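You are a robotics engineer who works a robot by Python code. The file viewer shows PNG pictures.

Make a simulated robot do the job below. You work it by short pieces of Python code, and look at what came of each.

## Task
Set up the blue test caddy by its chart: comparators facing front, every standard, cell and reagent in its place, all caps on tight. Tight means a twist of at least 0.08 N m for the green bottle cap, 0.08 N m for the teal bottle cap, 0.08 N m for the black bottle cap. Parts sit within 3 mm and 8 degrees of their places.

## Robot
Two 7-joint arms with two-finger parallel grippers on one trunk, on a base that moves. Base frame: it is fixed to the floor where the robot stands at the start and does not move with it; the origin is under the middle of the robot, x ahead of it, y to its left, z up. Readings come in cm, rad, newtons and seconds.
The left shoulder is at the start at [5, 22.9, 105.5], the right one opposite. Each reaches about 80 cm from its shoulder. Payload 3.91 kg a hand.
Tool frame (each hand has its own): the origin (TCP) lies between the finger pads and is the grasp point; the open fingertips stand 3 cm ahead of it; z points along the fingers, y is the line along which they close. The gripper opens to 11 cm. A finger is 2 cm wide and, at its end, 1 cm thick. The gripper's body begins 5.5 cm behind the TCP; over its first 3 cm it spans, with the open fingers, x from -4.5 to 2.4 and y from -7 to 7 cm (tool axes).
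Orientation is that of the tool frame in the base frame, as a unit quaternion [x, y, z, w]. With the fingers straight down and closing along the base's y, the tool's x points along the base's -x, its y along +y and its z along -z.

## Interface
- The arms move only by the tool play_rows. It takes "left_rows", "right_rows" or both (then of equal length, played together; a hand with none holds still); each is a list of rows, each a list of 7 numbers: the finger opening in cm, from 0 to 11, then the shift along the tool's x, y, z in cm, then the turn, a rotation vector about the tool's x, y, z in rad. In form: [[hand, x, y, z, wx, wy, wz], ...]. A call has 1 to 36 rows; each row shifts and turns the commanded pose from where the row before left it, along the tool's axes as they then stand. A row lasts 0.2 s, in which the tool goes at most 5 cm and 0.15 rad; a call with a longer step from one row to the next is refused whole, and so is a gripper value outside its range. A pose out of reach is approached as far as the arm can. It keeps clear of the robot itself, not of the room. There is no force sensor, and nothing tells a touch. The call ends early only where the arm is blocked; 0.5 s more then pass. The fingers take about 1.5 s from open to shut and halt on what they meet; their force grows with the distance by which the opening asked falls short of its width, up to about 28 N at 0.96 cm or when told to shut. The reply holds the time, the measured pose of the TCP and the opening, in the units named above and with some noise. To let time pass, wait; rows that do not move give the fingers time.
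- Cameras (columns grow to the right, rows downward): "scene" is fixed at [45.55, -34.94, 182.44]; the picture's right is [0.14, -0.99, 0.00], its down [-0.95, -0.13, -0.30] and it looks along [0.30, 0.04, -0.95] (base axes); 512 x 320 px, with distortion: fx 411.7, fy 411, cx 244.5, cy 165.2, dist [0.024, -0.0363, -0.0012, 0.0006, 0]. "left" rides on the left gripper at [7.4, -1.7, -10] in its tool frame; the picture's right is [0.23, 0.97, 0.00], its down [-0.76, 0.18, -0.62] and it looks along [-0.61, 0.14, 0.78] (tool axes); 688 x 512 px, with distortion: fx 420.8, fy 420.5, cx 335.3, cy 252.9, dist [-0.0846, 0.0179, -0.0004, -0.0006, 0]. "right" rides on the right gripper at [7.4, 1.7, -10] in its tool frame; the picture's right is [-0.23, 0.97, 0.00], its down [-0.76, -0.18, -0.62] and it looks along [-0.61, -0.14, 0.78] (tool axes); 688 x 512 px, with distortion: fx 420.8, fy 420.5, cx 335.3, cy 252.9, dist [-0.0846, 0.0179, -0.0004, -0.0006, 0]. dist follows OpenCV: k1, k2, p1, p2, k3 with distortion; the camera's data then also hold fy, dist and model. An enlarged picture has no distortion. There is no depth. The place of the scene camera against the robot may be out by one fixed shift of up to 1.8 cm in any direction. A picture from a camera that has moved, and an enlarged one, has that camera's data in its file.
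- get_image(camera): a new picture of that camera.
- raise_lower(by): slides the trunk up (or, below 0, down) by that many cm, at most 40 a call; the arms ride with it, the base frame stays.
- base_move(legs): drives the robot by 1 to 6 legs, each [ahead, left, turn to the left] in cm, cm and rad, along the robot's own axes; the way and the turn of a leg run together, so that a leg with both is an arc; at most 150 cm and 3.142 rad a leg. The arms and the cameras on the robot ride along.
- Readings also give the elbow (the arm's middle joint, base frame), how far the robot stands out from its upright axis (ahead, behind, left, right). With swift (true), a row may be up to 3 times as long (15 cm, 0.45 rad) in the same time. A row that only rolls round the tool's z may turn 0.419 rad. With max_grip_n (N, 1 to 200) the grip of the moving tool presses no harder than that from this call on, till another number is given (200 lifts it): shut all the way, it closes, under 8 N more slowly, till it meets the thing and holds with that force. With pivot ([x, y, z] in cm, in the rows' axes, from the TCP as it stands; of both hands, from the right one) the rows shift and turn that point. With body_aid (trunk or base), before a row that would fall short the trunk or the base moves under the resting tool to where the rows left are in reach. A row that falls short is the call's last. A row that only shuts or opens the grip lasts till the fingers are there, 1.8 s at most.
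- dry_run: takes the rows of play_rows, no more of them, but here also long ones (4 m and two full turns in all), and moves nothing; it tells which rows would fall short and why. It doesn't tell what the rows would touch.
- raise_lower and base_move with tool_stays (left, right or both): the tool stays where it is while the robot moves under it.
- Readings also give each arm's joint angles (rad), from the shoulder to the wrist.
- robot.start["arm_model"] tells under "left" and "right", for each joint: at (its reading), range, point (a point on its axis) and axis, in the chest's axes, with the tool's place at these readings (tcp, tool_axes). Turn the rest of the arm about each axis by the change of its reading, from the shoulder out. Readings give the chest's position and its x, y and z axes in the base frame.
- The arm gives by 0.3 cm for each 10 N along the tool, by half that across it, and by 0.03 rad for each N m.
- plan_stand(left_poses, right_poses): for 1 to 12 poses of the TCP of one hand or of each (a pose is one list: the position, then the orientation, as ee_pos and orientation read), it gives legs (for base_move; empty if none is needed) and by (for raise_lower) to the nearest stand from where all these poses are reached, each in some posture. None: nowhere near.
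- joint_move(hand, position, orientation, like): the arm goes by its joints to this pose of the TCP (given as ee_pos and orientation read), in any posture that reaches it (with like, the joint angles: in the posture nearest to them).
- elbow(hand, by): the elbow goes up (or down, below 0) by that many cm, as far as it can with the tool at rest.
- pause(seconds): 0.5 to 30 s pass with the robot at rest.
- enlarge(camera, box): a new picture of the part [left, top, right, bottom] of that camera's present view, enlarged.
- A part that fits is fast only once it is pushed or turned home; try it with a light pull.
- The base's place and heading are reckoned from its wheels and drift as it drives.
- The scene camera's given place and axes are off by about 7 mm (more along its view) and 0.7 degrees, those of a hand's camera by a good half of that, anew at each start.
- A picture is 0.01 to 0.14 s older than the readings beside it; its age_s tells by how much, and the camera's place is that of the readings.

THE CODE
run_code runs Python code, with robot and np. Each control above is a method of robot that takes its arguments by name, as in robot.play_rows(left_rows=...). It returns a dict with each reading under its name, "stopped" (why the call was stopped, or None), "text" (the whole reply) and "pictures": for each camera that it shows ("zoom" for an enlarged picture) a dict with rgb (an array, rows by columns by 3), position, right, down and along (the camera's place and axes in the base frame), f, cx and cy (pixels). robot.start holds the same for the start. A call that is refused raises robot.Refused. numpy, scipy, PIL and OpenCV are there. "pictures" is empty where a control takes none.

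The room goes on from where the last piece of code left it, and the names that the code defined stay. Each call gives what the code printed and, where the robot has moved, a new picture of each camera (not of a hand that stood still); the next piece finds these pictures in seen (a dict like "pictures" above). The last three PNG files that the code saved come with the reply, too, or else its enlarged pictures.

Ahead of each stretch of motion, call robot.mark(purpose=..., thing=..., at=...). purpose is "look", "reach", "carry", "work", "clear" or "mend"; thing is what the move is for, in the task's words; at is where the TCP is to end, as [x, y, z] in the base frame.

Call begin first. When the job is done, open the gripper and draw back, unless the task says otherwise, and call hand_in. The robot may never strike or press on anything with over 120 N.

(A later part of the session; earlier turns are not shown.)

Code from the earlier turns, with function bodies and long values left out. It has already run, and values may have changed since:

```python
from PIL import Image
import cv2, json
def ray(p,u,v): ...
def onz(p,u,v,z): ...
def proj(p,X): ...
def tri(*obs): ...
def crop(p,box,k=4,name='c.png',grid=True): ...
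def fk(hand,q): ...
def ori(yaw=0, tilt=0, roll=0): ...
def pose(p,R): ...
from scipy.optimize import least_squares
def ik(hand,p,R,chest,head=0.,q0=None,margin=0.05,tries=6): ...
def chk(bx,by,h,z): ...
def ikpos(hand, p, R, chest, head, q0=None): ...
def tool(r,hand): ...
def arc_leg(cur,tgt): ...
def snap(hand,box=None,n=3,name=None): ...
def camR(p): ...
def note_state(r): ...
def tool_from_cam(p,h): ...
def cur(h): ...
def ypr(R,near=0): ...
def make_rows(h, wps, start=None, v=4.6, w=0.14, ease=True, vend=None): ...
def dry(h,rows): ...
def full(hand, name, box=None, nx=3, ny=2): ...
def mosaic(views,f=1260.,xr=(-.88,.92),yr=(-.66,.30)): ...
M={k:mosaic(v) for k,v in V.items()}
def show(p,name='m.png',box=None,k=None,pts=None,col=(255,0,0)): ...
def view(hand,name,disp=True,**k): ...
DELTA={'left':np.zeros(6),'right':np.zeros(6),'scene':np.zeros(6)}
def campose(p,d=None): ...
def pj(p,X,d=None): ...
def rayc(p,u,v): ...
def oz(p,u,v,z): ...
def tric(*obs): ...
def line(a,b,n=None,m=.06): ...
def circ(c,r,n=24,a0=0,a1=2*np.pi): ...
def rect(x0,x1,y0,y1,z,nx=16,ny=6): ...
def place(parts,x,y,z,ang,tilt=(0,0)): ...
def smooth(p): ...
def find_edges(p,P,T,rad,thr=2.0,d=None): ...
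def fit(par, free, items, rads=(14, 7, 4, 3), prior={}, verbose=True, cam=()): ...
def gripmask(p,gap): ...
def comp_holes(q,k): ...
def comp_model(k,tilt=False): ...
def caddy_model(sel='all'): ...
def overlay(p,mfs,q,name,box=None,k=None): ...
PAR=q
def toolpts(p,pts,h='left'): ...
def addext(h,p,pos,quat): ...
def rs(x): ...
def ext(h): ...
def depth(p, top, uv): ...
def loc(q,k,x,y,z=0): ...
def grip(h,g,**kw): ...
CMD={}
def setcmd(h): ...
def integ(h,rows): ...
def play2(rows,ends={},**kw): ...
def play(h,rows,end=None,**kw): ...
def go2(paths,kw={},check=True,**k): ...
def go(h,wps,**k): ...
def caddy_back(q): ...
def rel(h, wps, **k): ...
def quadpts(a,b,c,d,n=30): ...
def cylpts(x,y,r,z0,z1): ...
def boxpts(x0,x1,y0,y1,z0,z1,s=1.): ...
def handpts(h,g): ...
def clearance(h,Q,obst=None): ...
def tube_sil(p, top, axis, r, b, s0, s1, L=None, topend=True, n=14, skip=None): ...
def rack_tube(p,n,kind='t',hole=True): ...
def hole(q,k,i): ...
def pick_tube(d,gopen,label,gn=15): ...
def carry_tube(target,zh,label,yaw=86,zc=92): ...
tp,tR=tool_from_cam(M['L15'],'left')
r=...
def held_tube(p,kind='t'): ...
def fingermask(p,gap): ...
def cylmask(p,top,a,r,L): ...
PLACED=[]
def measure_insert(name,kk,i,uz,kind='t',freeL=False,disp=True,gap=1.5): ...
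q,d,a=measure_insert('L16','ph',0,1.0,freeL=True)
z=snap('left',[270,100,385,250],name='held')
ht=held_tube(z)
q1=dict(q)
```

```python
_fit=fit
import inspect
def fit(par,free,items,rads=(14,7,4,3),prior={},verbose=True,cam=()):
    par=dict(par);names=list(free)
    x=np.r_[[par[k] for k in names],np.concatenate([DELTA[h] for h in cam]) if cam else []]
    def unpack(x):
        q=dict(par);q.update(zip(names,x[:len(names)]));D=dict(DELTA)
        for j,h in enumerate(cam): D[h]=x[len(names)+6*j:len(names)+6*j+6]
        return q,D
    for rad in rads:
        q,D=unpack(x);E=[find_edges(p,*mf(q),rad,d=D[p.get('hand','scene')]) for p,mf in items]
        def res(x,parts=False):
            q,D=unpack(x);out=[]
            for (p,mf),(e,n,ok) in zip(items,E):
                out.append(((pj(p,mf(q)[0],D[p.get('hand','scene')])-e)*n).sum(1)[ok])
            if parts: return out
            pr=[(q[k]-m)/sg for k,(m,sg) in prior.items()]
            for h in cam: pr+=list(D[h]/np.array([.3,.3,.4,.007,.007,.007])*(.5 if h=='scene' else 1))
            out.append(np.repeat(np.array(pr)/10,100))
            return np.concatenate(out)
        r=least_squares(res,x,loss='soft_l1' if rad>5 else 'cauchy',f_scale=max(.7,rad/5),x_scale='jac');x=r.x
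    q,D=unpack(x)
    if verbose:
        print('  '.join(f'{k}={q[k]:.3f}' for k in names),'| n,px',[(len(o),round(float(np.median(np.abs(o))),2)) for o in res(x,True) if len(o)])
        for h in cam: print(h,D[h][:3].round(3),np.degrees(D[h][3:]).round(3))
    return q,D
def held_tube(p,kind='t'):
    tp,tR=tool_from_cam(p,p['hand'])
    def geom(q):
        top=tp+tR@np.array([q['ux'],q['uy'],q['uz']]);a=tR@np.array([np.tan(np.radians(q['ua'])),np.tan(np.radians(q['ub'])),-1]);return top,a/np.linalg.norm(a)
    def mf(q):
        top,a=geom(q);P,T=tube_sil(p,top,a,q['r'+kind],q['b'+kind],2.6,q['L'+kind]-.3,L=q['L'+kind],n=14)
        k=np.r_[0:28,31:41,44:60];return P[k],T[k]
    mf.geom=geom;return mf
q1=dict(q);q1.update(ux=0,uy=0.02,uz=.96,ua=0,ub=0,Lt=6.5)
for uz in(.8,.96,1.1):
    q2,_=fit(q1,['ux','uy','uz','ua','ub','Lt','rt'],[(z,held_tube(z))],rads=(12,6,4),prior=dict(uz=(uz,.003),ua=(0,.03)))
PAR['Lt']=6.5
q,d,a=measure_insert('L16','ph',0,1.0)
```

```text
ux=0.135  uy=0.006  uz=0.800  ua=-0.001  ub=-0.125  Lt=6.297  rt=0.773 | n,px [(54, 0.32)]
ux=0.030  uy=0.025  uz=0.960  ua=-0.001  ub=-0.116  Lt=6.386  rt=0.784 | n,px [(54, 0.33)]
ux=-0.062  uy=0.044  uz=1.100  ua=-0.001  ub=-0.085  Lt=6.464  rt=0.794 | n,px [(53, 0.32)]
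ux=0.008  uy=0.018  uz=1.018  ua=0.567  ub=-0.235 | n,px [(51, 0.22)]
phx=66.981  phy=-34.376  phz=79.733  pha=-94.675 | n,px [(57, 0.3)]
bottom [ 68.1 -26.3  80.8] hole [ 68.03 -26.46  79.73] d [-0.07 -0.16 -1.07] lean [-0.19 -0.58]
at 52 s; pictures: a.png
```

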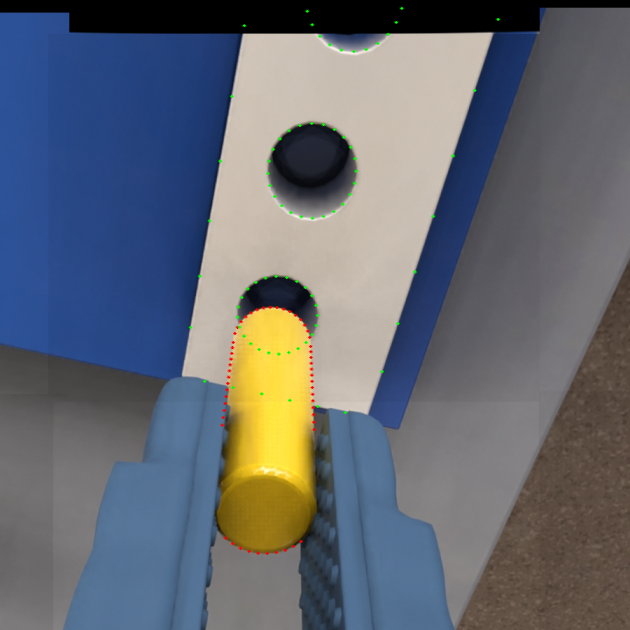

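```python
PAR.update(Lt=6.45,rt=.793)
def insert(d,extra=0.0,depth=2.6):
    dz=d[2]-depth-extra
    return rel('left',[([d[0],d[1],min(-.2,d[2]+.45)],0,0,.8),([d[0],d[1],dz],0,0,1.0)])
r=insert(np.array([-.07,-.13,-1.1]))
view('left','L17',disp=False)
q,d,a=measure_insert('L17','ph',0,1.0)
```

```text
left t 53.2 cmd [ 68.08 -26.54  84.6 ] [86. -0.  0.] | cam-cmd [-0.02  0.06  0.1 ] ee-cmd [-0.    0.15  0.13] dang [-0.25 -0.08 -0.48] gap 1.49 q [1.77, 0.94, -1.85, 2.27, -1.57, 1.4, -0.07] trunk 105.33
ux=0.010  uy=0.027  uz=1.007  ua=0.058  ub=-0.034 | n,px [(25, 0.29)]
phx=67.040  phy=-34.389  phz=79.741  pha=-94.739 | n,px [(46, 0.27)]
bottom [ 68.09 -26.49  77.24] hole [ 68.09 -26.47  79.74] d [0.   0.02 2.5 ] lean [-0.44  0.06]
at 53 s; pictures: scene, left, a.png
```

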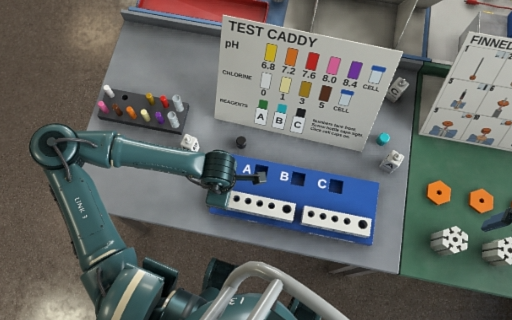

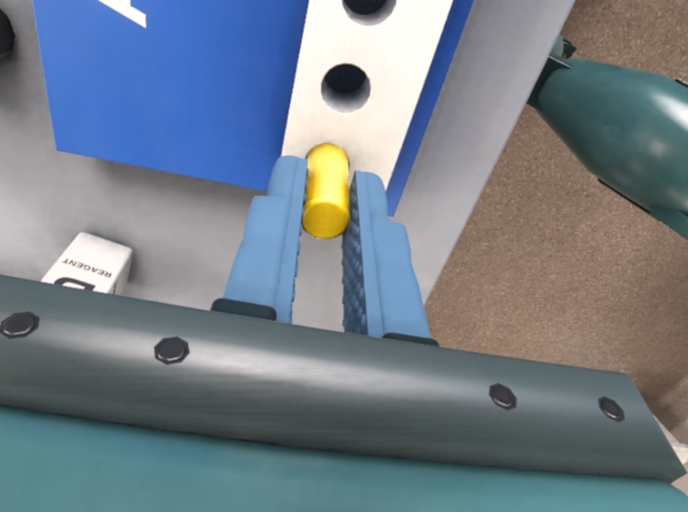

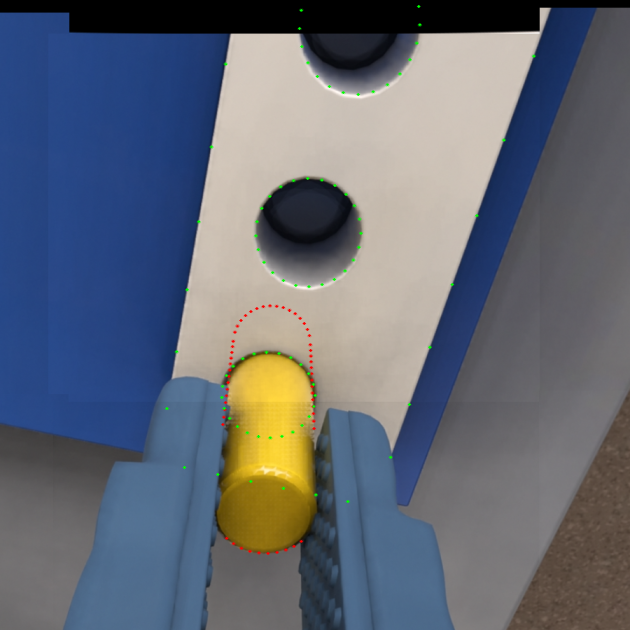

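```python
p=M['L17']
def floor_model(kk,i):
    def mf(q):
        c=hole(q,kk,i)-[0,0,q['hd']];o=campose(p)[0];f=np.arctan2(c[1]-o[1],c[0]-o[0]);return circ(c,q['rh'],20,f-.8,f+.8)
    return mf
q['hd']=2.6
q2,_=fit(q,['hd'],[(p,floor_model('ph',1)),(p,floor_model('ph',2))],rads=(10,5,3))
show(p,'a.png',[950,0,1350,450],1.6,[(pj(p,floor_model('ph',i)(q2)[0]),(255,0,0)) for i in(1,2)])
```

```text
hd=2.310 | n,px [(20, 0.34), (19, 0.49)]
at 53 s; pictures: a.png
```

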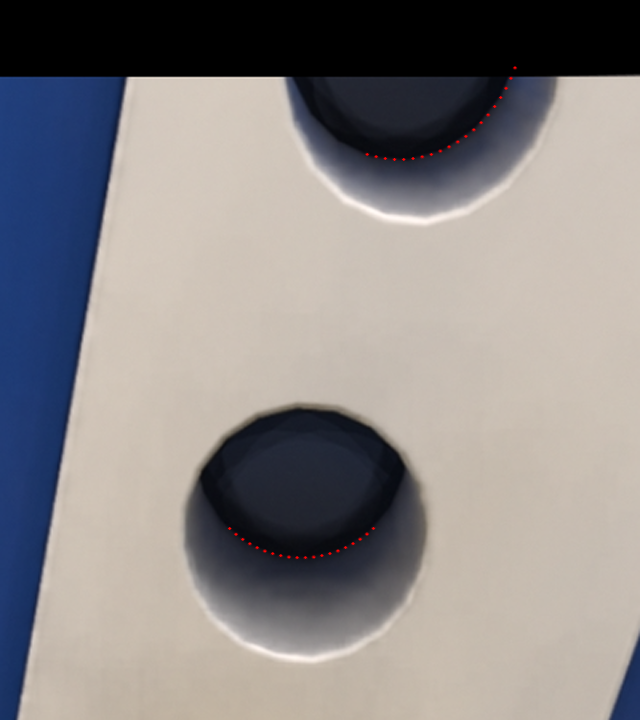

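```python
RACK={'yellow':[93.36,6.2],'orange':[88.05,2.6],'brown':[88.4,6.55],'white':[93.67,10.2]}
ex=np.array([93.67-93.36,10.2-6.2]);ex=np.array([np.sin(np.radians(4.35)),np.cos(np.radians(4.35))])*4;ey=np.array([-np.cos(np.radians(4.35)),np.sin(np.radians(4.35))])*5
y0=np.array(RACK['yellow'])
for n,(i,j) in dict(ochre=(-2,0),red=(-3,0),cell2=(-4,0),pink=(1,1),cream=(-2,1),purple=(-3,1),cell1=(-4,1)).items(): RACK[n]=list(y0+i*ex+j*ey)
print({k:np.round(v,2).tolist() for k,v in RACK.items()})
PLACED.append((hole(q,'ph',0),'t'))
def to_rack(n,label,zh=86,g=3.3,pre=None,zc=90):
    p0=CMD['left'][0];tg=np.array([RACK[n][0]+.05,RACK[n][1]-.1,zh]);d=(tg-p0)*[1,1,0];u=d/np.linalg.norm(d)
    robot.mark(purpose='reach',thing=label,at=[round(tg[0],1),round(tg[1],1),round(zh-4.3,1)])
    return go('left',[(p0+[0,0,3.6],86,None,2.5),(p0*[1,1,0]+u*5+[0,0,zc+.5],86.2,g),(tg*[1,1,0]-u*5+[0,0,zc],87,g),(tg,87,g,2.5)])
def release(label,g=3.2):
    robot.mark(purpose='clear',thing=label,at=(CMD['left'][0]+[0,0,3.6]).round(1).tolist())
    return play('left',[[g,0,0,0,0,0,0]])
def measure_rack(name,n,kind='t',gap=3.3,disp=True):
    p=M[name];p['mask']=fingermask(p,gap);q=dict(PAR);tp,tR=tool_from_cam(p,'left')
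    q[n+'x'],q[n+'y']=np.array(RACK[n])+(tp-CMD['left'][0])[:2]*.5
    mf=rack_tube(p,n,kind,hole=False)
    q,_=fit(q,[n+'x',n+'y'],[(p,mf)],rads=(24,14,7,4,3))
    if disp: show(p,'b.png',[700,100,1600,1000],.6,pj(p,mf(q)[0]))
    d=np.array([q[n+'x'],q[n+'y'],q['z'+kind]+.95])-tp;print('pick offset',d.round(2));return d
release('yellow pH 6.8 standard')
z2=snap('left',[270,100,385,250]);Image.fromarray(z2['rgb']).save('a.png')
r=to_rack('orange','orange pH 7.2 standard')
view('left','L18',disp=False);d=measure_rack('L18','orange')
```

```text
{'yellow': [93.36, 6.2], 'orange': [88.05, 2.6], 'brown': [88.4, 6.55], 'white': [93.67, 10.2], 'ochre': [92.75, -1.78], 'red': [92.45, -5.77], 'cell2': [92.15, -9.75], 'pink': [88.68, 10.57], 'cream': [87.77, -1.4], 'purple': [87.46, -5.39], 'cell1': [87.16, -9.37]}
left t 53.7 cmd [ 68.08 -26.54  84.6 ] [86. -0.  0.] | cam-cmd [-0.09  0.12 -0.05] ee-cmd [-0.01  0.18 -0.07] dang [-0.13 -0.16  0.11] gap 3.18 q [1.77, 0.94, -1.86, 2.27, -1.56, 1.4, -0.07] trunk 105.32
left t 56.5 cmd [88.1  2.5 86. ] [87. -0.  0.] | cam-cmd [-0.08 -0.02  0.03] ee-cmd [-0.03  0.   -0.03] dang [-0.33 -0.22  0.01] gap 3.29 q [1.74, 1.27, -1.82, 1.35, -1.5, 1.5, -1.3] trunk 105.57
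orangex=88.103  orangey=2.589 | n,px [(44, 0.69)]
pick offset [ 0.09  0.11 -4.33]
at 57 s; pictures: scene, left, a.png, b.png
```

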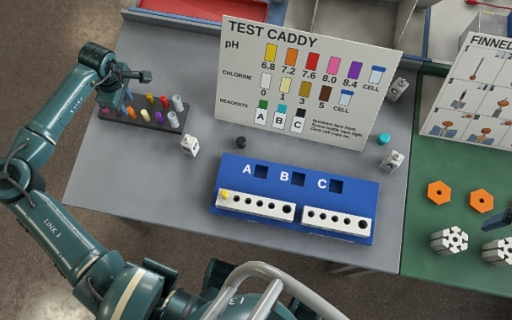

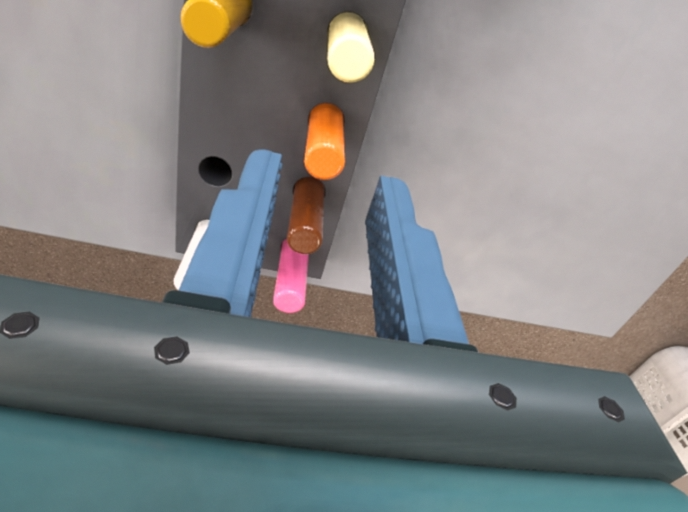

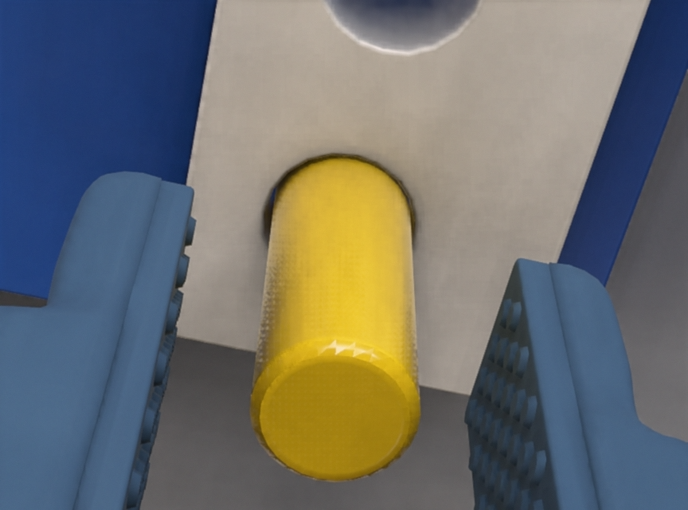

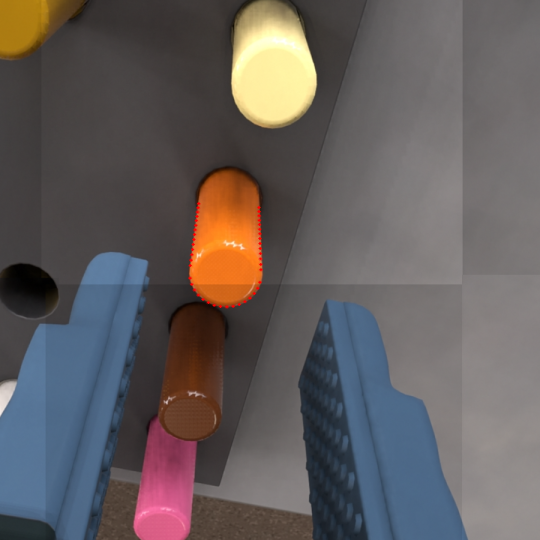

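```python
HOLE0={(kk,i):hole(PAR,kk,i) for kk,n in(('ph',6),('cl',5)) for i in range(n)}
PAR.update(phx=67.02,phy=-34.39,phz=79.74,pha=-94.65)
cnt=[18]
def nv(disp=False):
    cnt[0]+=1;n='L%d'%cnt[0];view('left',n,disp=disp);return n
def fetch(n,kk,i,label,d,off=(0,-.05,0)):
    r=pick_tube(d,3.3,label)
    if not(r and 1.3<r['left_finger_gap']<1.7): print('grasp?');return None
    tp,_=cur('left');uz=tp[2]-PAR['zt']
    r=carry_tube(hole(PAR,kk,i)+off,88.1,label)
    if not r: return None
    return measure_insert(nv(),kk,i,.97)
res_=fetch('orange','ph',1,'orange pH 7.2 standard',d)
```

```text
left t 57.8 cmd [88.19  2.61 81.67] [87. -0.  0.] | cam-cmd [ 0.09 -0.04 -0.18] ee-cmd [ 0.04  0.02 -0.07] dang [-0.25 -0.17 -0.06] gap 3.29 q [1.68, 1.25, -1.88, 1.32, -1.48, 1.37, -1.31] trunk 105.76
left t 59.1 cmd [88.19  2.61 81.67] [87. -0.  0.] | cam-cmd [ 0.11  0.06 -0.2 ] ee-cmd [ 0.03 -0.02 -0.05] dang [-0.24 -0.17  0.15] gap 1.52 q [1.67, 1.25, -1.88, 1.32, -1.48, 1.38, -1.31] trunk 105.75
left t 62.4 cmd [ 67.82 -29.51  88.1 ] [86. -0. -0.] | cam-cmd [-0.19  0.06  0.09] ee-cmd [-0.07  0.12  0.01] dang [-0.17 -0.2   0.18] gap 1.51 q [1.85, 0.83, -1.81, 2.23, -1.44, 1.43, -0.02] trunk 105.32
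ux=-0.022  uy=0.059  uz=0.961  ua=-0.413  ub=0.078 | n,px [(53, 0.36)]
phx=66.984  phy=-34.377  phz=79.763  pha=-94.698 | n,px [(56, 0.31)]
bottom [ 67.55 -29.5   80.78] hole [ 67.79 -29.45  79.76] d [ 0.24  0.05 -1.02] lean [0.15 0.6 ]
at 62 s; pictures: scene, left, a.png
```

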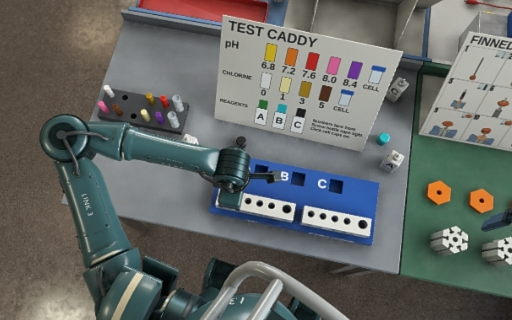

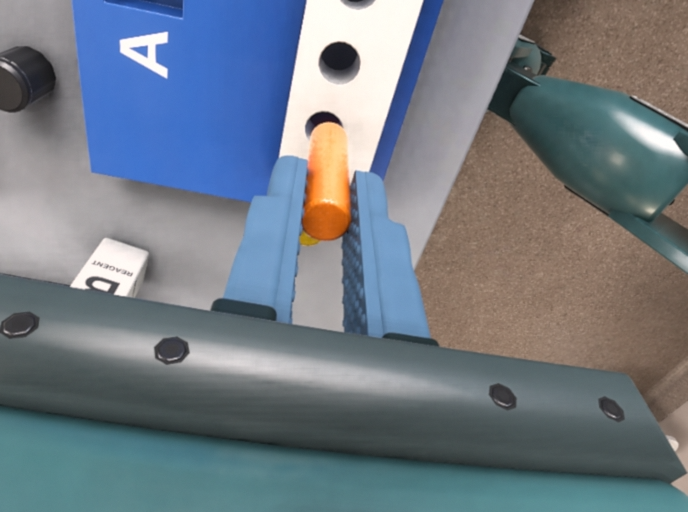

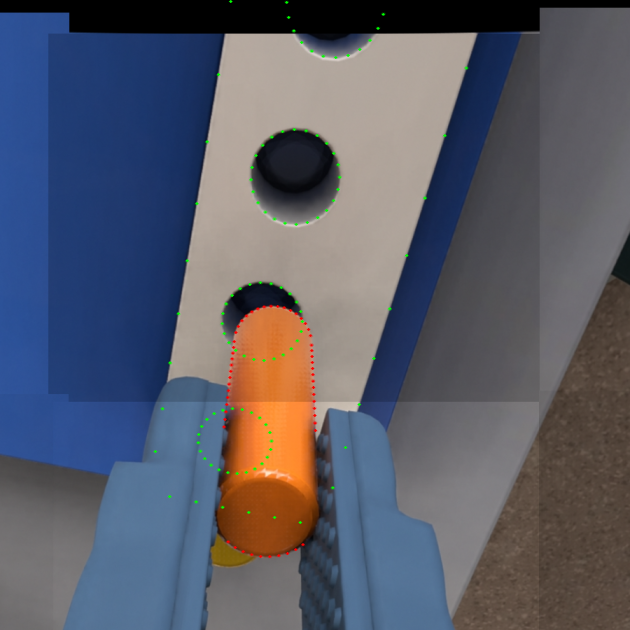

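```python
def seat(res_,kk,i,kind='t',depth=2.47):
    q,d,a=res_;uz=q['uz'];ux=q['ux']
    if np.hypot(d[0],d[1])>.6: print('large offset');return False
    r=insert(d,depth=depth)
    q2,d2,a2=measure_insert(nv(),kk,i,uz,kind=kind)
    ok=d2[2]>depth-.25 and abs(q2['ux']-ux)<.12
    print('SEATED' if ok else 'NOT SEATED')
    if ok: PLACED.append((hole(q2,kk,i),kind))
    return ok
if seat(res_,'ph',1):
    release('orange pH 7.2 standard');r=to_rack('red','red pH 7.6 standard');d=measure_rack(nv(),'red')
```

```text
left t 63.7 cmd [ 68.06 -29.46  84.61] [86. -0. -0.] | cam-cmd [-0.04  0.13 -0.02] ee-cmd [-0.19  0.1   0.17] dang [-0.33 -0.2   0.02] gap 1.51 q [1.77, 0.83, -1.85, 2.22, -1.54, 1.38, -0.01] trunk 105.32
ux=-0.038  uy=0.044  uz=0.952  ua=-0.116  ub=-0.263 | n,px [(30, 0.64)]
phx=67.108  phy=-34.366  phz=79.632  pha=-94.810 | n,px [(49, 0.39)]
bottom [ 67.95 -29.33  77.19] hole [ 67.92 -29.44  79.63] d [-0.02 -0.11  2.44] lean [0.31 0.29]
SEATED
left t 64.3 cmd [ 68.06 -29.46  84.61] [86. -0. -0.] | cam-cmd [-0.03  0.13 -0.02] ee-cmd [-0.19  0.1   0.16] dang [-0.34 -0.21  0.01] gap 3.2 q [1.77, 0.83, -1.85, 2.22, -1.54, 1.38, -0.01] trunk 105.32
left t 67.2 cmd [92.5  -5.87 86.  ] [87. -0.  0.] | cam-cmd [ 0.01  0.02 -0.07] ee-cmd [0.09 0.1  0.03] dang [-0.38 -0.3  -0.04] gap 3.3 q [1.73, 1.02, -1.85, 1.22, -1.44, 1.46, -1.19] trunk 105.46
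redx=92.500  redy=-5.926 | n,px [(44, 0.5)]
pick offset [-0.01 -0.08 -4.23]
at 67 s; pictures: scene, left, a.png, b.png
```

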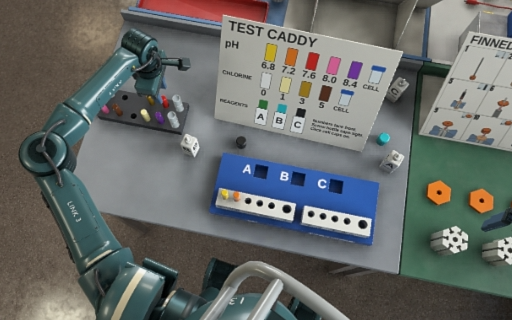

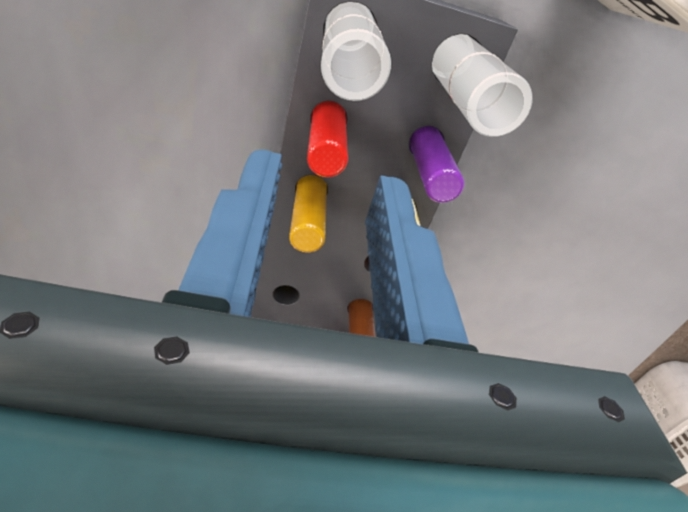

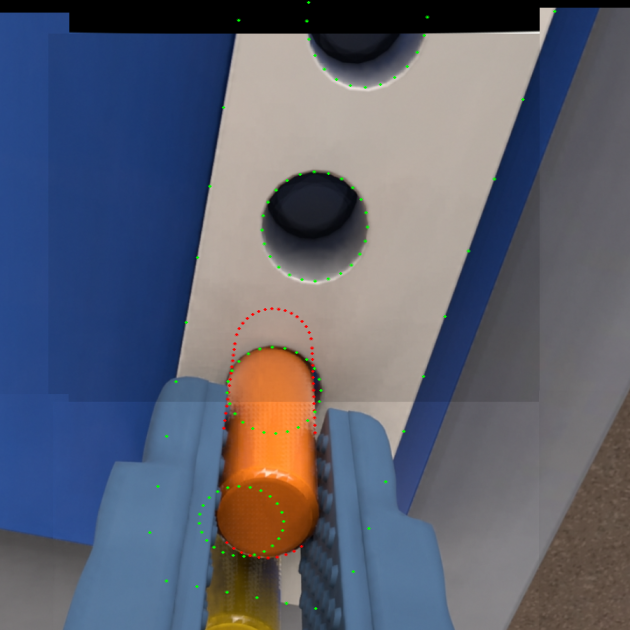

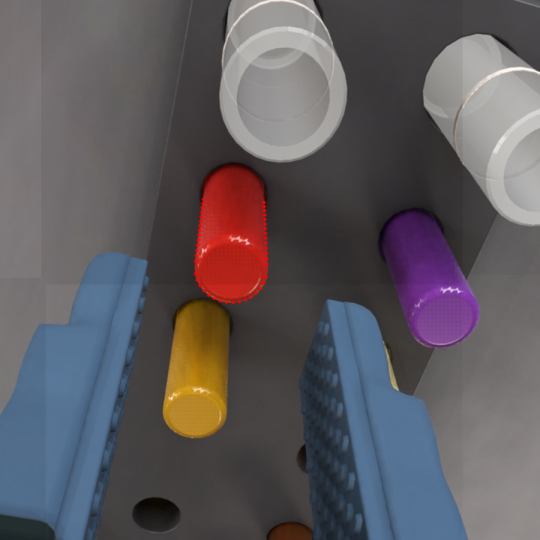

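```python
res_=fetch('red','ph',2,'red pH 7.6 standard',d,off=(.1,-.05,0))
```

```text
left t 68.3 cmd [92.49 -5.94 81.77] [87. -0.  0.] | cam-cmd [ 0.06  0.11 -0.04] ee-cmd [ 0.07  0.1  -0.09] dang [-0.32 -0.21 -0.12] gap 3.3 q [1.64, 1.01, -1.86, 1.21, -1.45, 1.37, -1.19] trunk 105.46
left t 69.6 cmd [92.49 -5.94 81.77] [87. -0.  0.] | cam-cmd [ 0.06  0.12 -0.05] ee-cmd [ 0.08  0.1  -0.1 ] dang [-0.32 -0.21 -0.13] gap 1.49 q [1.64, 1.01, -1.86, 1.21, -1.45, 1.37, -1.19] trunk 105.46
left t 72.8 cmd [ 67.68 -32.5   88.1 ] [86. -0.  0.] | cam-cmd [-0.2   0.01  0.07] ee-cmd [-0.24  0.18  0.02] dang [-0.13 -0.29 -0.22] gap 1.49 q [1.84, 0.72, -1.8, 2.18, -1.44, 1.41, 0.04] trunk 105.57
ux=-0.082  uy=0.041  uz=0.985  ua=0.163  ub=0.369 | n,px [(49, 0.38)]
phx=67.069  phy=-34.472  phz=79.733  pha=-94.738 | n,px [(60, 0.29)]
bottom [ 67.51 -32.43  80.73] hole [ 67.63 -32.53  79.73] d [ 0.12 -0.1  -1.  ] lean [-0.58  0.17]
at 73 s; pictures: scene, left, a.png
```

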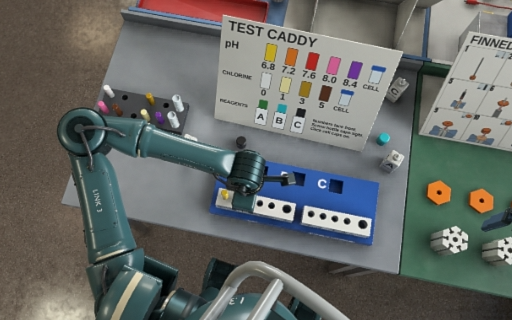

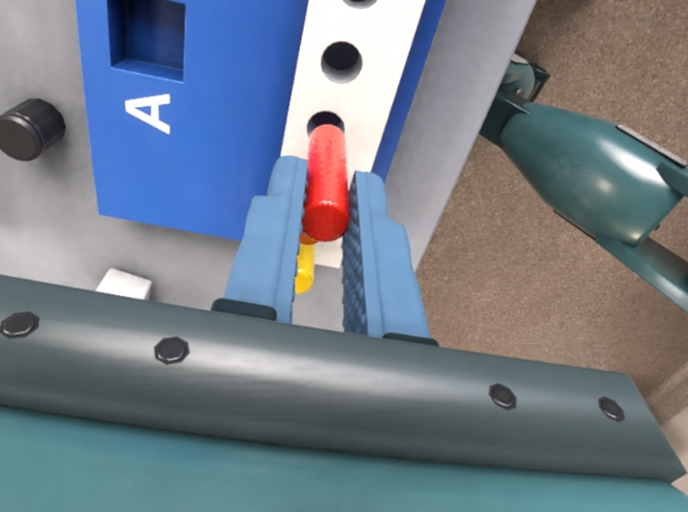

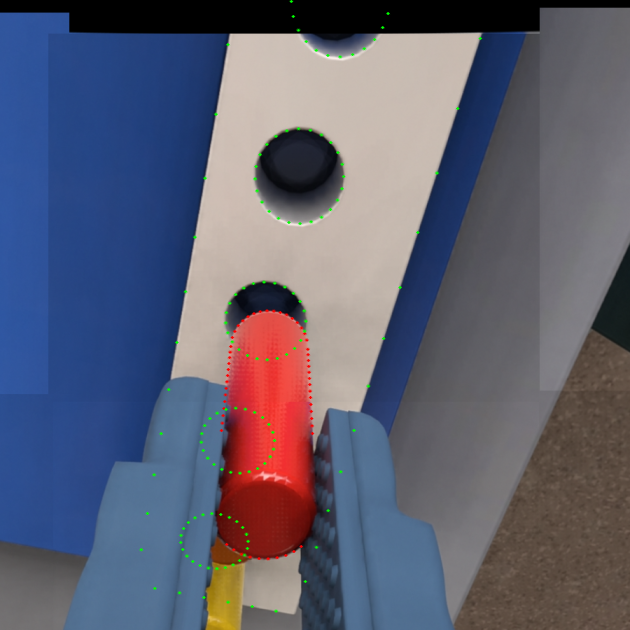

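```python
if seat(res_,'ph',2):
    release('red pH 7.6 standard');r=to_rack('pink','pink pH 8.0 standard');d=measure_rack(nv(),'pink')
```

```text
left t 74.0 cmd [ 67.79 -32.6   84.63] [86. -0.  0.] | cam-cmd [-0.13  0.17 -0.05] ee-cmd [-0.1   0.2  -0.02] dang [-0.16 -0.32 -0.18] gap 1.49 q [1.76, 0.71, -1.85, 2.17, -1.54, 1.36, 0.06] trunk 105.57
ux=-0.119  uy=0.020  uz=1.005  ua=0.214  ub=-0.444 | n,px [(29, 0.85)]
phx=67.068  phy=-34.351  phz=79.586  pha=-94.687 | n,px [(50, 0.32)]
bottom [ 67.63 -32.32  77.13] hole [ 67.63 -32.41  79.59] d [-0.   -0.09  2.46] lean [0.27 0.09]
SEATED
left t 74.6 cmd [ 67.79 -32.6   84.63] [86. -0.  0.] | cam-cmd [-0.13  0.17 -0.05] ee-cmd [-0.09  0.2  -0.01] dang [-0.15 -0.33 -0.19] gap 3.21 q [1.76, 0.71, -1.85, 2.17, -1.54, 1.36, 0.06] trunk 105.57
left t 78.0 cmd [88.73 10.47 86.  ] [87. -0.  0.] | cam-cmd [-0.07 -0.01 -0.13] ee-cmd [ 0.    0.01 -0.07] dang [-0.12 -0.33 -0.04] gap 3.26 q [1.76, 1.28, -1.86, 1.1, -1.47, 1.5, -1.56] trunk 105.57
pinkx=88.708  pinky=10.431 | n,px [(44, 0.41)]
pick offset [ 0.05 -0.03 -4.17]
at 78 s; pictures: scene, left, a.png, b.png
```

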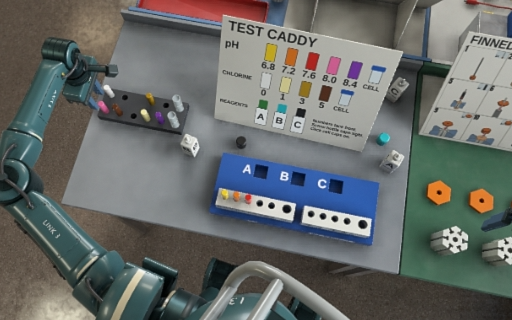

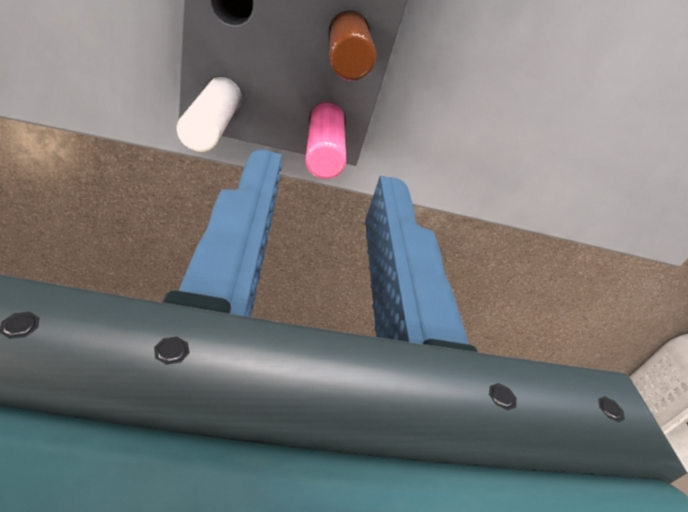

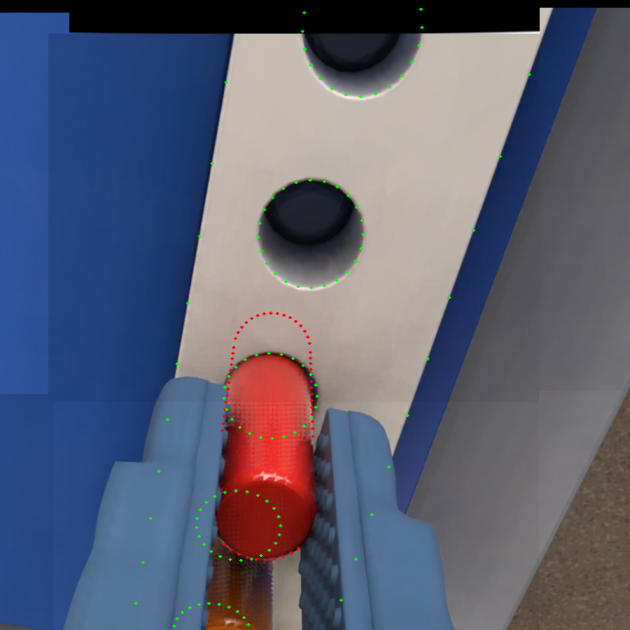

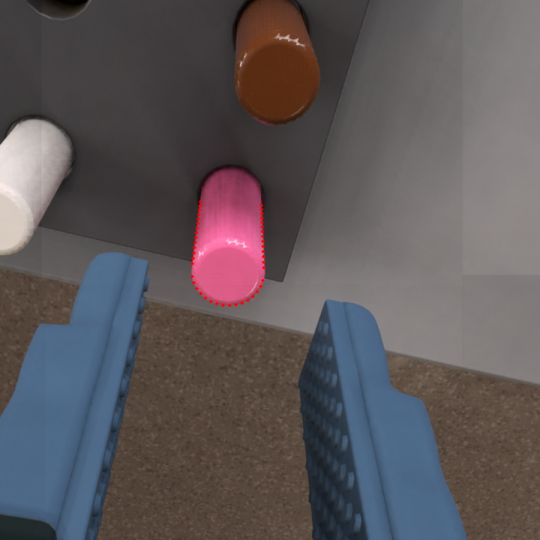

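```python
def carry_tube(target,zh,label,yaw=86,zc=92.5,below=7.5,rr=.8):
    p0=CMD['left'][0];tg=np.array([target[0],target[1],zh])
    via=tg*[1,1,0]+[5.5,4,0];d=(via-p0)*[1,1,0];u=d/np.linalg.norm(d);up=p0*[1,1,0]
    wps=[(p0+[0,0,3.5],87,0,2),(up+u*.5+[0,0,zc-2.5],87,0,3.5),(up+u*7+[0,0,zc+.5],87,0),(via+[0,0,zc],yaw,0),(tg+[.5,.1,1.8],yaw,0,3),(tg,yaw,0,1.5)]
    Q=make_rows('left',wps,start=CMD['left'])[2];Qd=np.vstack([Q[:-1]*(1-t)+Q[1:]*t for t in np.linspace(0,1,8)])
    ob=[(c,c[2]-2.45+PAR['L'+k_],PAR['r'+k_]) for c,k_ in PLACED]+[(np.array([81.3,-14.8,0]),83.2,2.4)]
    m=min([np.maximum(np.linalg.norm(Qd[:,:2]-c[:2],axis=1)-r_-rr,Qd[:,2]-below-zt_).min() for c,zt_,r_ in ob]);print('carry clearance',round(m,2))
    assert m>.9
    robot.mark(purpose='carry',thing=label,at=[round(tg[0],1),round(tg[1],1),round(zh-3.5,1)])
    return go('left',wps)
res_=fetch('pink','ph',3,'pink pH 8.0 standard',d,off=(.17,-.12,0))
```

```text
left t 79.4 cmd [88.78 10.44 81.83] [87. -0.  0.] | cam-cmd [ 0.02 -0.02 -0.08] ee-cmd [-0.04  0.04 -0.13] dang [-0.15 -0.26  0.01] gap 3.26 q [1.66, 1.27, -1.87, 1.08, -1.44, 1.39, -1.57] trunk 105.57
left t 80.7 cmd [88.78 10.44 81.83] [87. -0.  0.] | cam-cmd [ 0.01 -0.02 -0.09] ee-cmd [-0.05  0.05 -0.13] dang [-0.16 -0.26  0.04] gap 1.52 q [1.66, 1.27, -1.87, 1.08, -1.44, 1.39, -1.57] trunk 105.57
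carry clearance 1.21
left t 84.8 cmd [ 67.5  -35.56  88.1 ] [86. -0.  0.] | cam-cmd [-0.1   0.    0.03] ee-cmd [-0.21  0.06  0.13] dang [-0.1  -0.18 -0.18] gap 1.51 q [1.84, 0.61, -1.8, 2.12, -1.42, 1.39, 0.09] trunk 105.54
ux=0.006  uy=0.003  uz=0.953  ua=0.314  ub=-0.246 | n,px [(50, 0.49)]
phx=67.173  phy=-34.398  phz=79.624  pha=-94.771 | n,px [(51, 0.22)]
bottom [ 67.39 -35.55  80.73] hole [ 67.48 -35.45  79.62] d [ 0.09  0.1  -1.11] lean [ 0.05 -0.14]
at 85 s; pictures: scene, left, a.png
```

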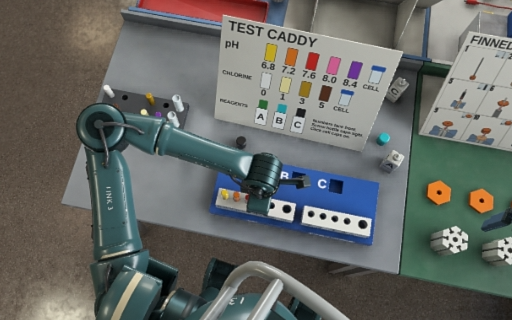

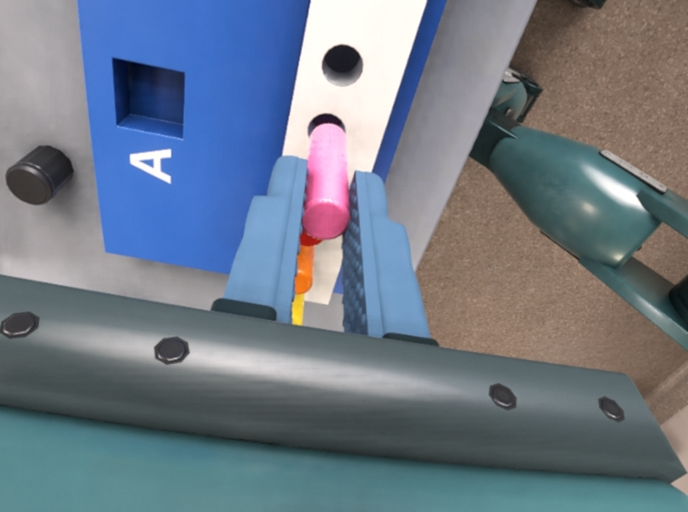

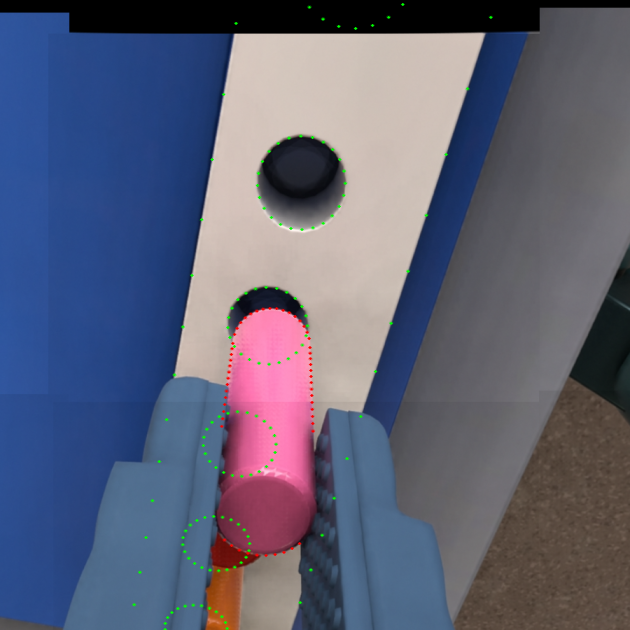

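```python
if seat(res_,'ph',3):
    release('pink pH 8.0 standard');r=to_rack('purple','purple pH 8.4 standard',zc=90.5);d=measure_rack(nv(),'purple')
```

```text
left t 86.1 cmd [ 67.6  -35.46  84.52] [86. -0.  0.] | cam-cmd [-0.16  0.13  0.19] ee-cmd [-0.2   0.12  0.15] dang [-0.1  -0.15 -0.25] gap 1.51 q [1.8, 0.6, -1.87, 2.12, -1.5, 1.32, 0.1] trunk 105.21
ux=0.010  uy=0.005  uz=0.949  ua=-0.053  ub=-0.173 | n,px [(22, 0.35)]
phx=67.121  phy=-34.378  phz=79.757  pha=-94.609 | n,px [(41, 0.32)]
bottom [ 67.44 -35.36  77.32] hole [ 67.43 -35.43  79.76] d [-0.   -0.06  2.44] lean [-0.06  0.2 ]
SEATED
left t 86.7 cmd [ 67.6  -35.46  84.52] [86. -0.  0.] | cam-cmd [-0.15  0.13  0.18] ee-cmd [-0.18  0.12  0.14] dang [-0.1  -0.14 -0.24] gap 3.18 q [1.8, 0.6, -1.87, 2.12, -1.5, 1.32, 0.1] trunk 105.21
left t 89.7 cmd [87.51 -5.49 86.  ] [87. -0.  0.] | cam-cmd [-0.    0.02 -0.07] ee-cmd [-0.15 -0.01 -0.07] dang [-0.14 -0.23  0.02] gap 3.18 q [1.77, 1.19, -1.86, 1.5, -1.48, 1.47, -1.07] trunk 105.61
purplex=87.707  purpley=-5.566 | n,px [(44, 0.37)]
pick offset [ 0.2  -0.1  -4.23]
at 90 s; pictures: scene, left, a.png, b.png
```

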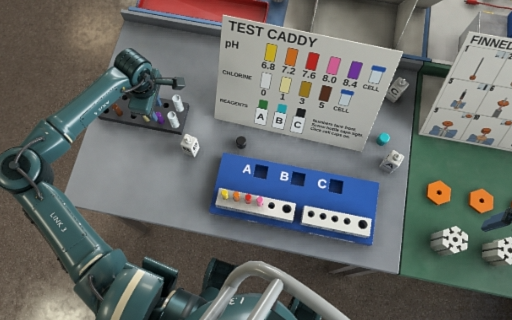

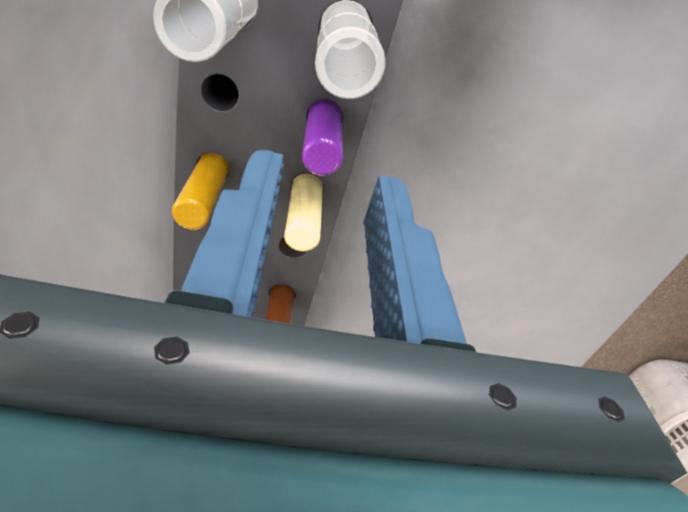

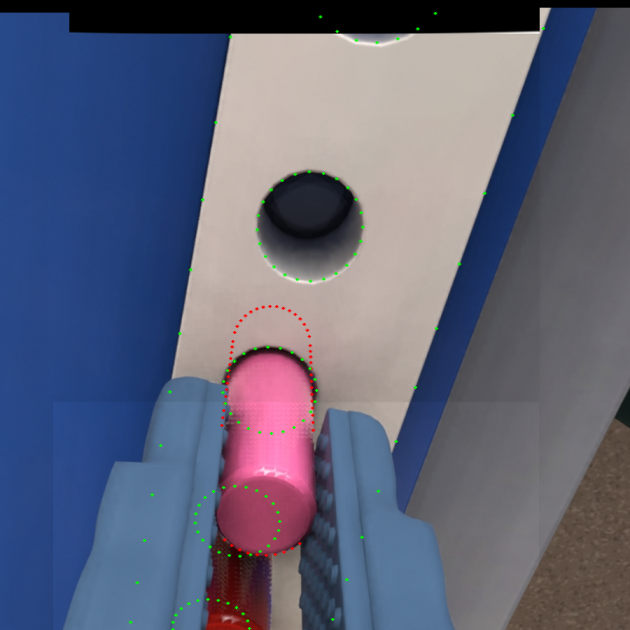

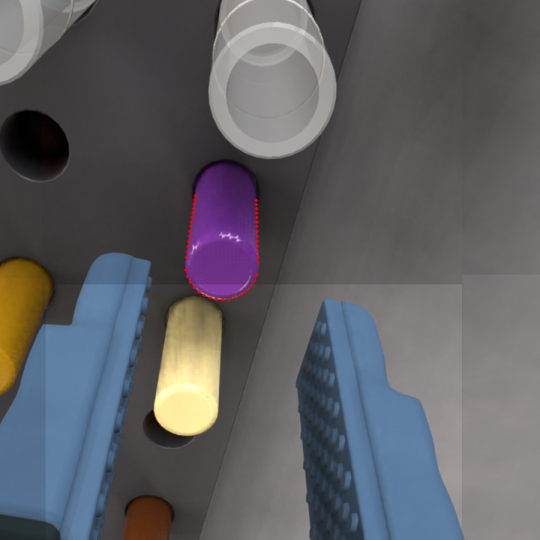

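```python
def fetch(n,kk,i,label,d,off=(0,-.05,0),zc=92.5):
    r=pick_tube(d,3.3,label)
    if not(r and 1.3<r['left_finger_gap']<1.7): print('grasp?');return None
    r=carry_tube(hole(PAR,kk,i)+off,88.1,label,zc=zc)
    if not r: return None
    return measure_insert(nv(),kk,i,.97)
res_=fetch('purple','ph',4,'purple pH 8.4 standard',d,off=(.24,-.07,0),zc=93.7)
```

```text
left t 91.0 cmd [87.71 -5.59 81.77] [87. -0. -0.] | cam-cmd [ 0.08 -0.02  0.05] ee-cmd [0.02 0.08 0.06] dang [-0.13 -0.26 -0.07] gap 3.18 q [1.71, 1.16, -1.92, 1.47, -1.49, 1.36, -1.07] trunk 105.82
left t 92.2 cmd [87.71 -5.59 81.77] [87. -0. -0.] | cam-cmd [ 0.06 -0.02  0.05] ee-cmd [0.01 0.08 0.06] dang [-0.12 -0.26 -0.02] gap 1.49 q [1.71, 1.16, -1.92, 1.48, -1.49, 1.36, -1.07] trunk 105.81
carry clearance 1.15
left t 95.8 cmd [ 67.33 -38.5   88.1 ] [86. -0.  0.] | cam-cmd [-0.17  0.28  0.08] ee-cmd [-0.24  0.34  0.09] dang [ 0.01 -0.18  0.12] gap 1.49 q [1.85, 0.51, -1.81, 2.05, -1.4, 1.37, 0.11] trunk 105.34
ux=0.055  uy=0.003  uz=1.001  ua=0.789  ub=-0.076 | n,px [(48, 0.44)]
phx=67.156  phy=-34.439  phz=79.695  pha=-94.631 | n,px [(54, 0.33)]
bottom [ 67.13 -38.2   80.73] hole [ 67.23 -38.48  79.7 ] d [ 0.09 -0.27 -1.03] lean [ 0.16 -0.62]
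at 96 s; pictures: scene, left, a.png
```

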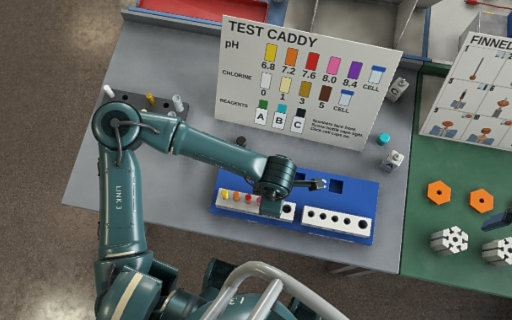

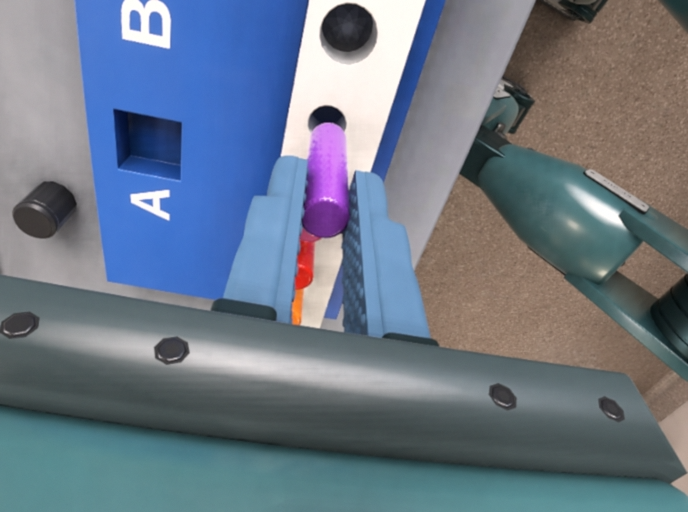

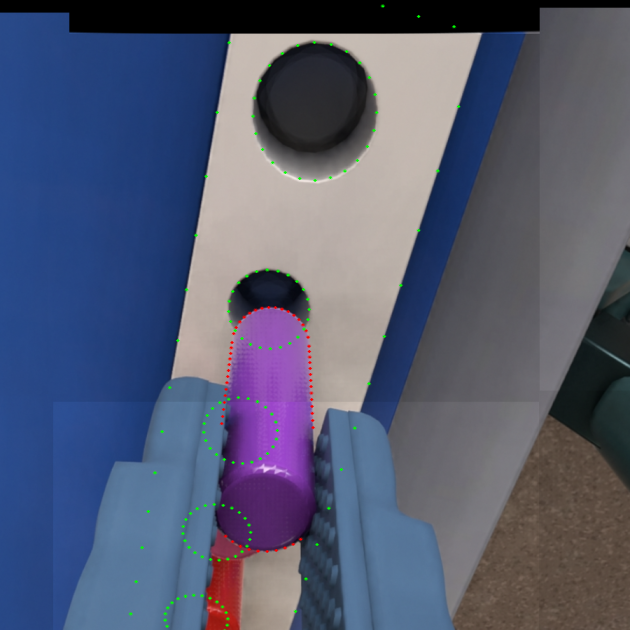

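```python
if seat(res_,'ph',4):
    release('purple pH 8.4 standard');r=to_rack('white','white chlorine 0 standard',zc=90.5);d=measure_rack(nv(),'white')
```

```text
left t 97.2 cmd [ 67.42 -38.77  84.6 ] [86. -0.  0.] | cam-cmd [-0.14  0.12  0.27] ee-cmd [-0.22  0.14  0.14] dang [-0.   -0.19  0.01] gap 1.49 q [1.8, 0.48, -1.87, 2.04, -1.47, 1.31, 0.13] trunk 105.29
ux=0.044  uy=0.008  uz=1.011  ua=0.156  ub=0.032 | n,px [(21, 0.36)]
phx=67.132  phy=-34.551  phz=79.809  pha=-94.552 | n,px [(40, 0.48)]
bottom [ 67.27 -38.7   77.41] hole [ 67.21 -38.59  79.81] d [-0.06  0.12  2.4 ] lean [-0.02  0.03]
SEATED
left t 97.7 cmd [ 67.42 -38.77  84.6 ] [86. -0.  0.] | cam-cmd [-0.15  0.1   0.27] ee-cmd [-0.22  0.13  0.14] dang [-0.01 -0.15 -0.  ] gap 3.16 q [1.8, 0.48, -1.87, 2.04, -1.47, 1.31, 0.13] trunk 105.31
left t 101.5 cmd [93.72 10.1  86.  ] [87. -0.  0.] | cam-cmd [ 0.15  0.24 -0.09] ee-cmd [0.14 0.27 0.01] dang [-0.21 -0.2  -0.26] gap 3.26 q [1.72, 1.05, -1.91, 0.72, -1.36, 1.48, -1.71] trunk 105.32
whitex=93.750  whitey=10.175 | n,px [(44, 0.31)]
pick offset [-0.12 -0.17 -4.21]
at 102 s; pictures: scene, left, a.png, b.png
```

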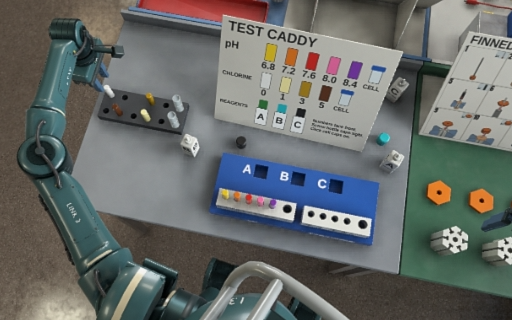

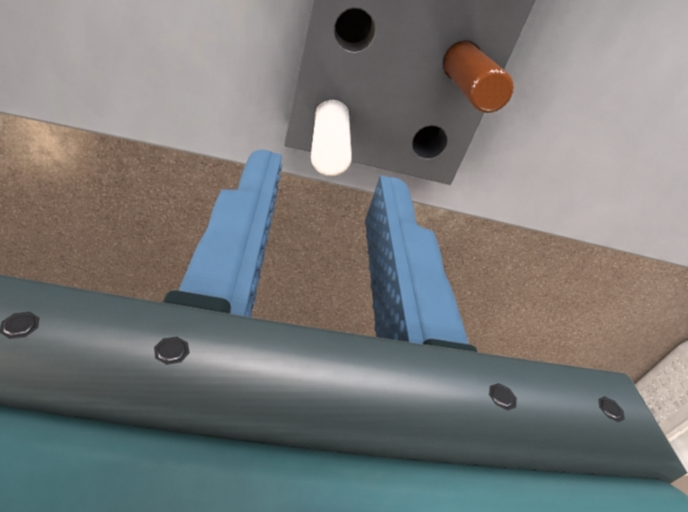

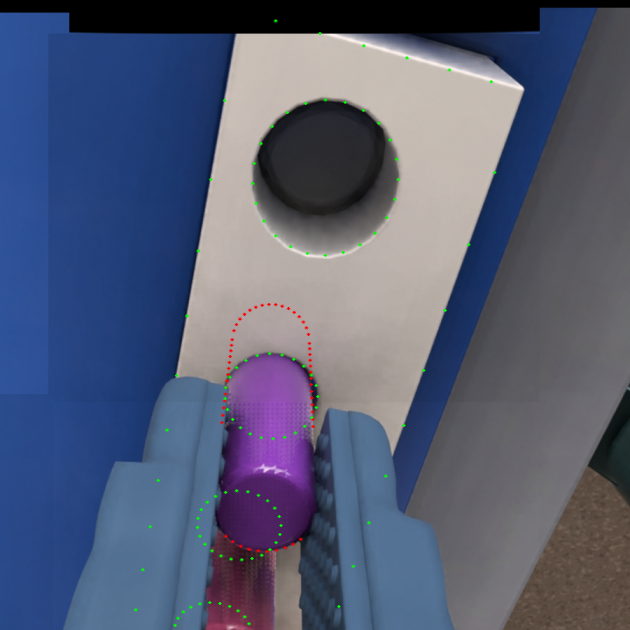

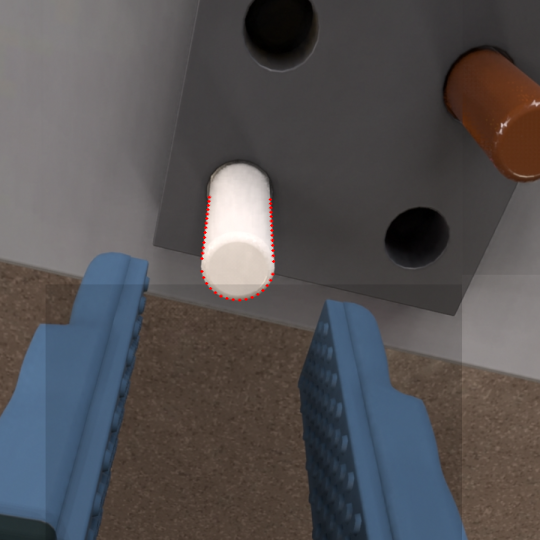

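```python
PAR.update(clx=65.55,cly=-54.93,clz=79.74,cla=-94.5,phx=67.13,phy=-34.45)
res_=fetch('white','cl',0,'white chlorine 0 standard',d,off=(.15,-.1,0),zc=93)
```

```text
left t 102.7 cmd [93.6   9.93 81.79] [87. -0.  0.] | cam-cmd [ 0.08  0.03 -0.04] ee-cmd [-0.    0.03  0.03] dang [-0.22 -0.07 -0.25] gap 3.26 q [1.62, 1.05, -1.9, 0.74, -1.34, 1.4, -1.7] trunk 105.31
left t 104.1 cmd [93.6   9.93 81.79] [87. -0.  0.] | cam-cmd [ 0.07  0.01 -0.06] ee-cmd [-0.01  0.02  0.01] dang [-0.24 -0.06 -0.23] gap 1.48 q [1.62, 1.05, -1.9, 0.74, -1.34, 1.4, -1.7] trunk 105.31
carry clearance 2.72
left t 108.8 cmd [ 66.6 -48.6  88.1] [86. -0.  0.] | cam-cmd [-0.16  0.09  0.29] ee-cmd [-0.12  0.12  0.14] dang [-0.07 -0.2  -0.05] gap 1.48 q [1.86, 0.17, -1.81, 1.75, -1.32, 1.34, 0.14] trunk 105.33
ux=-0.134  uy=0.010  uz=0.969  ua=0.556  ub=0.228 | n,px [(47, 0.24)]
clx=65.465  cly=-54.873  clz=79.740  cla=-94.421 | n,px [(63, 0.24)]
bottom [ 66.48 -48.35  80.97] hole [ 66.36 -48.45  79.74] d [-0.12 -0.1  -1.23] lean [-0.31 -0.34]
at 109 s; pictures: scene, left, a.png
```

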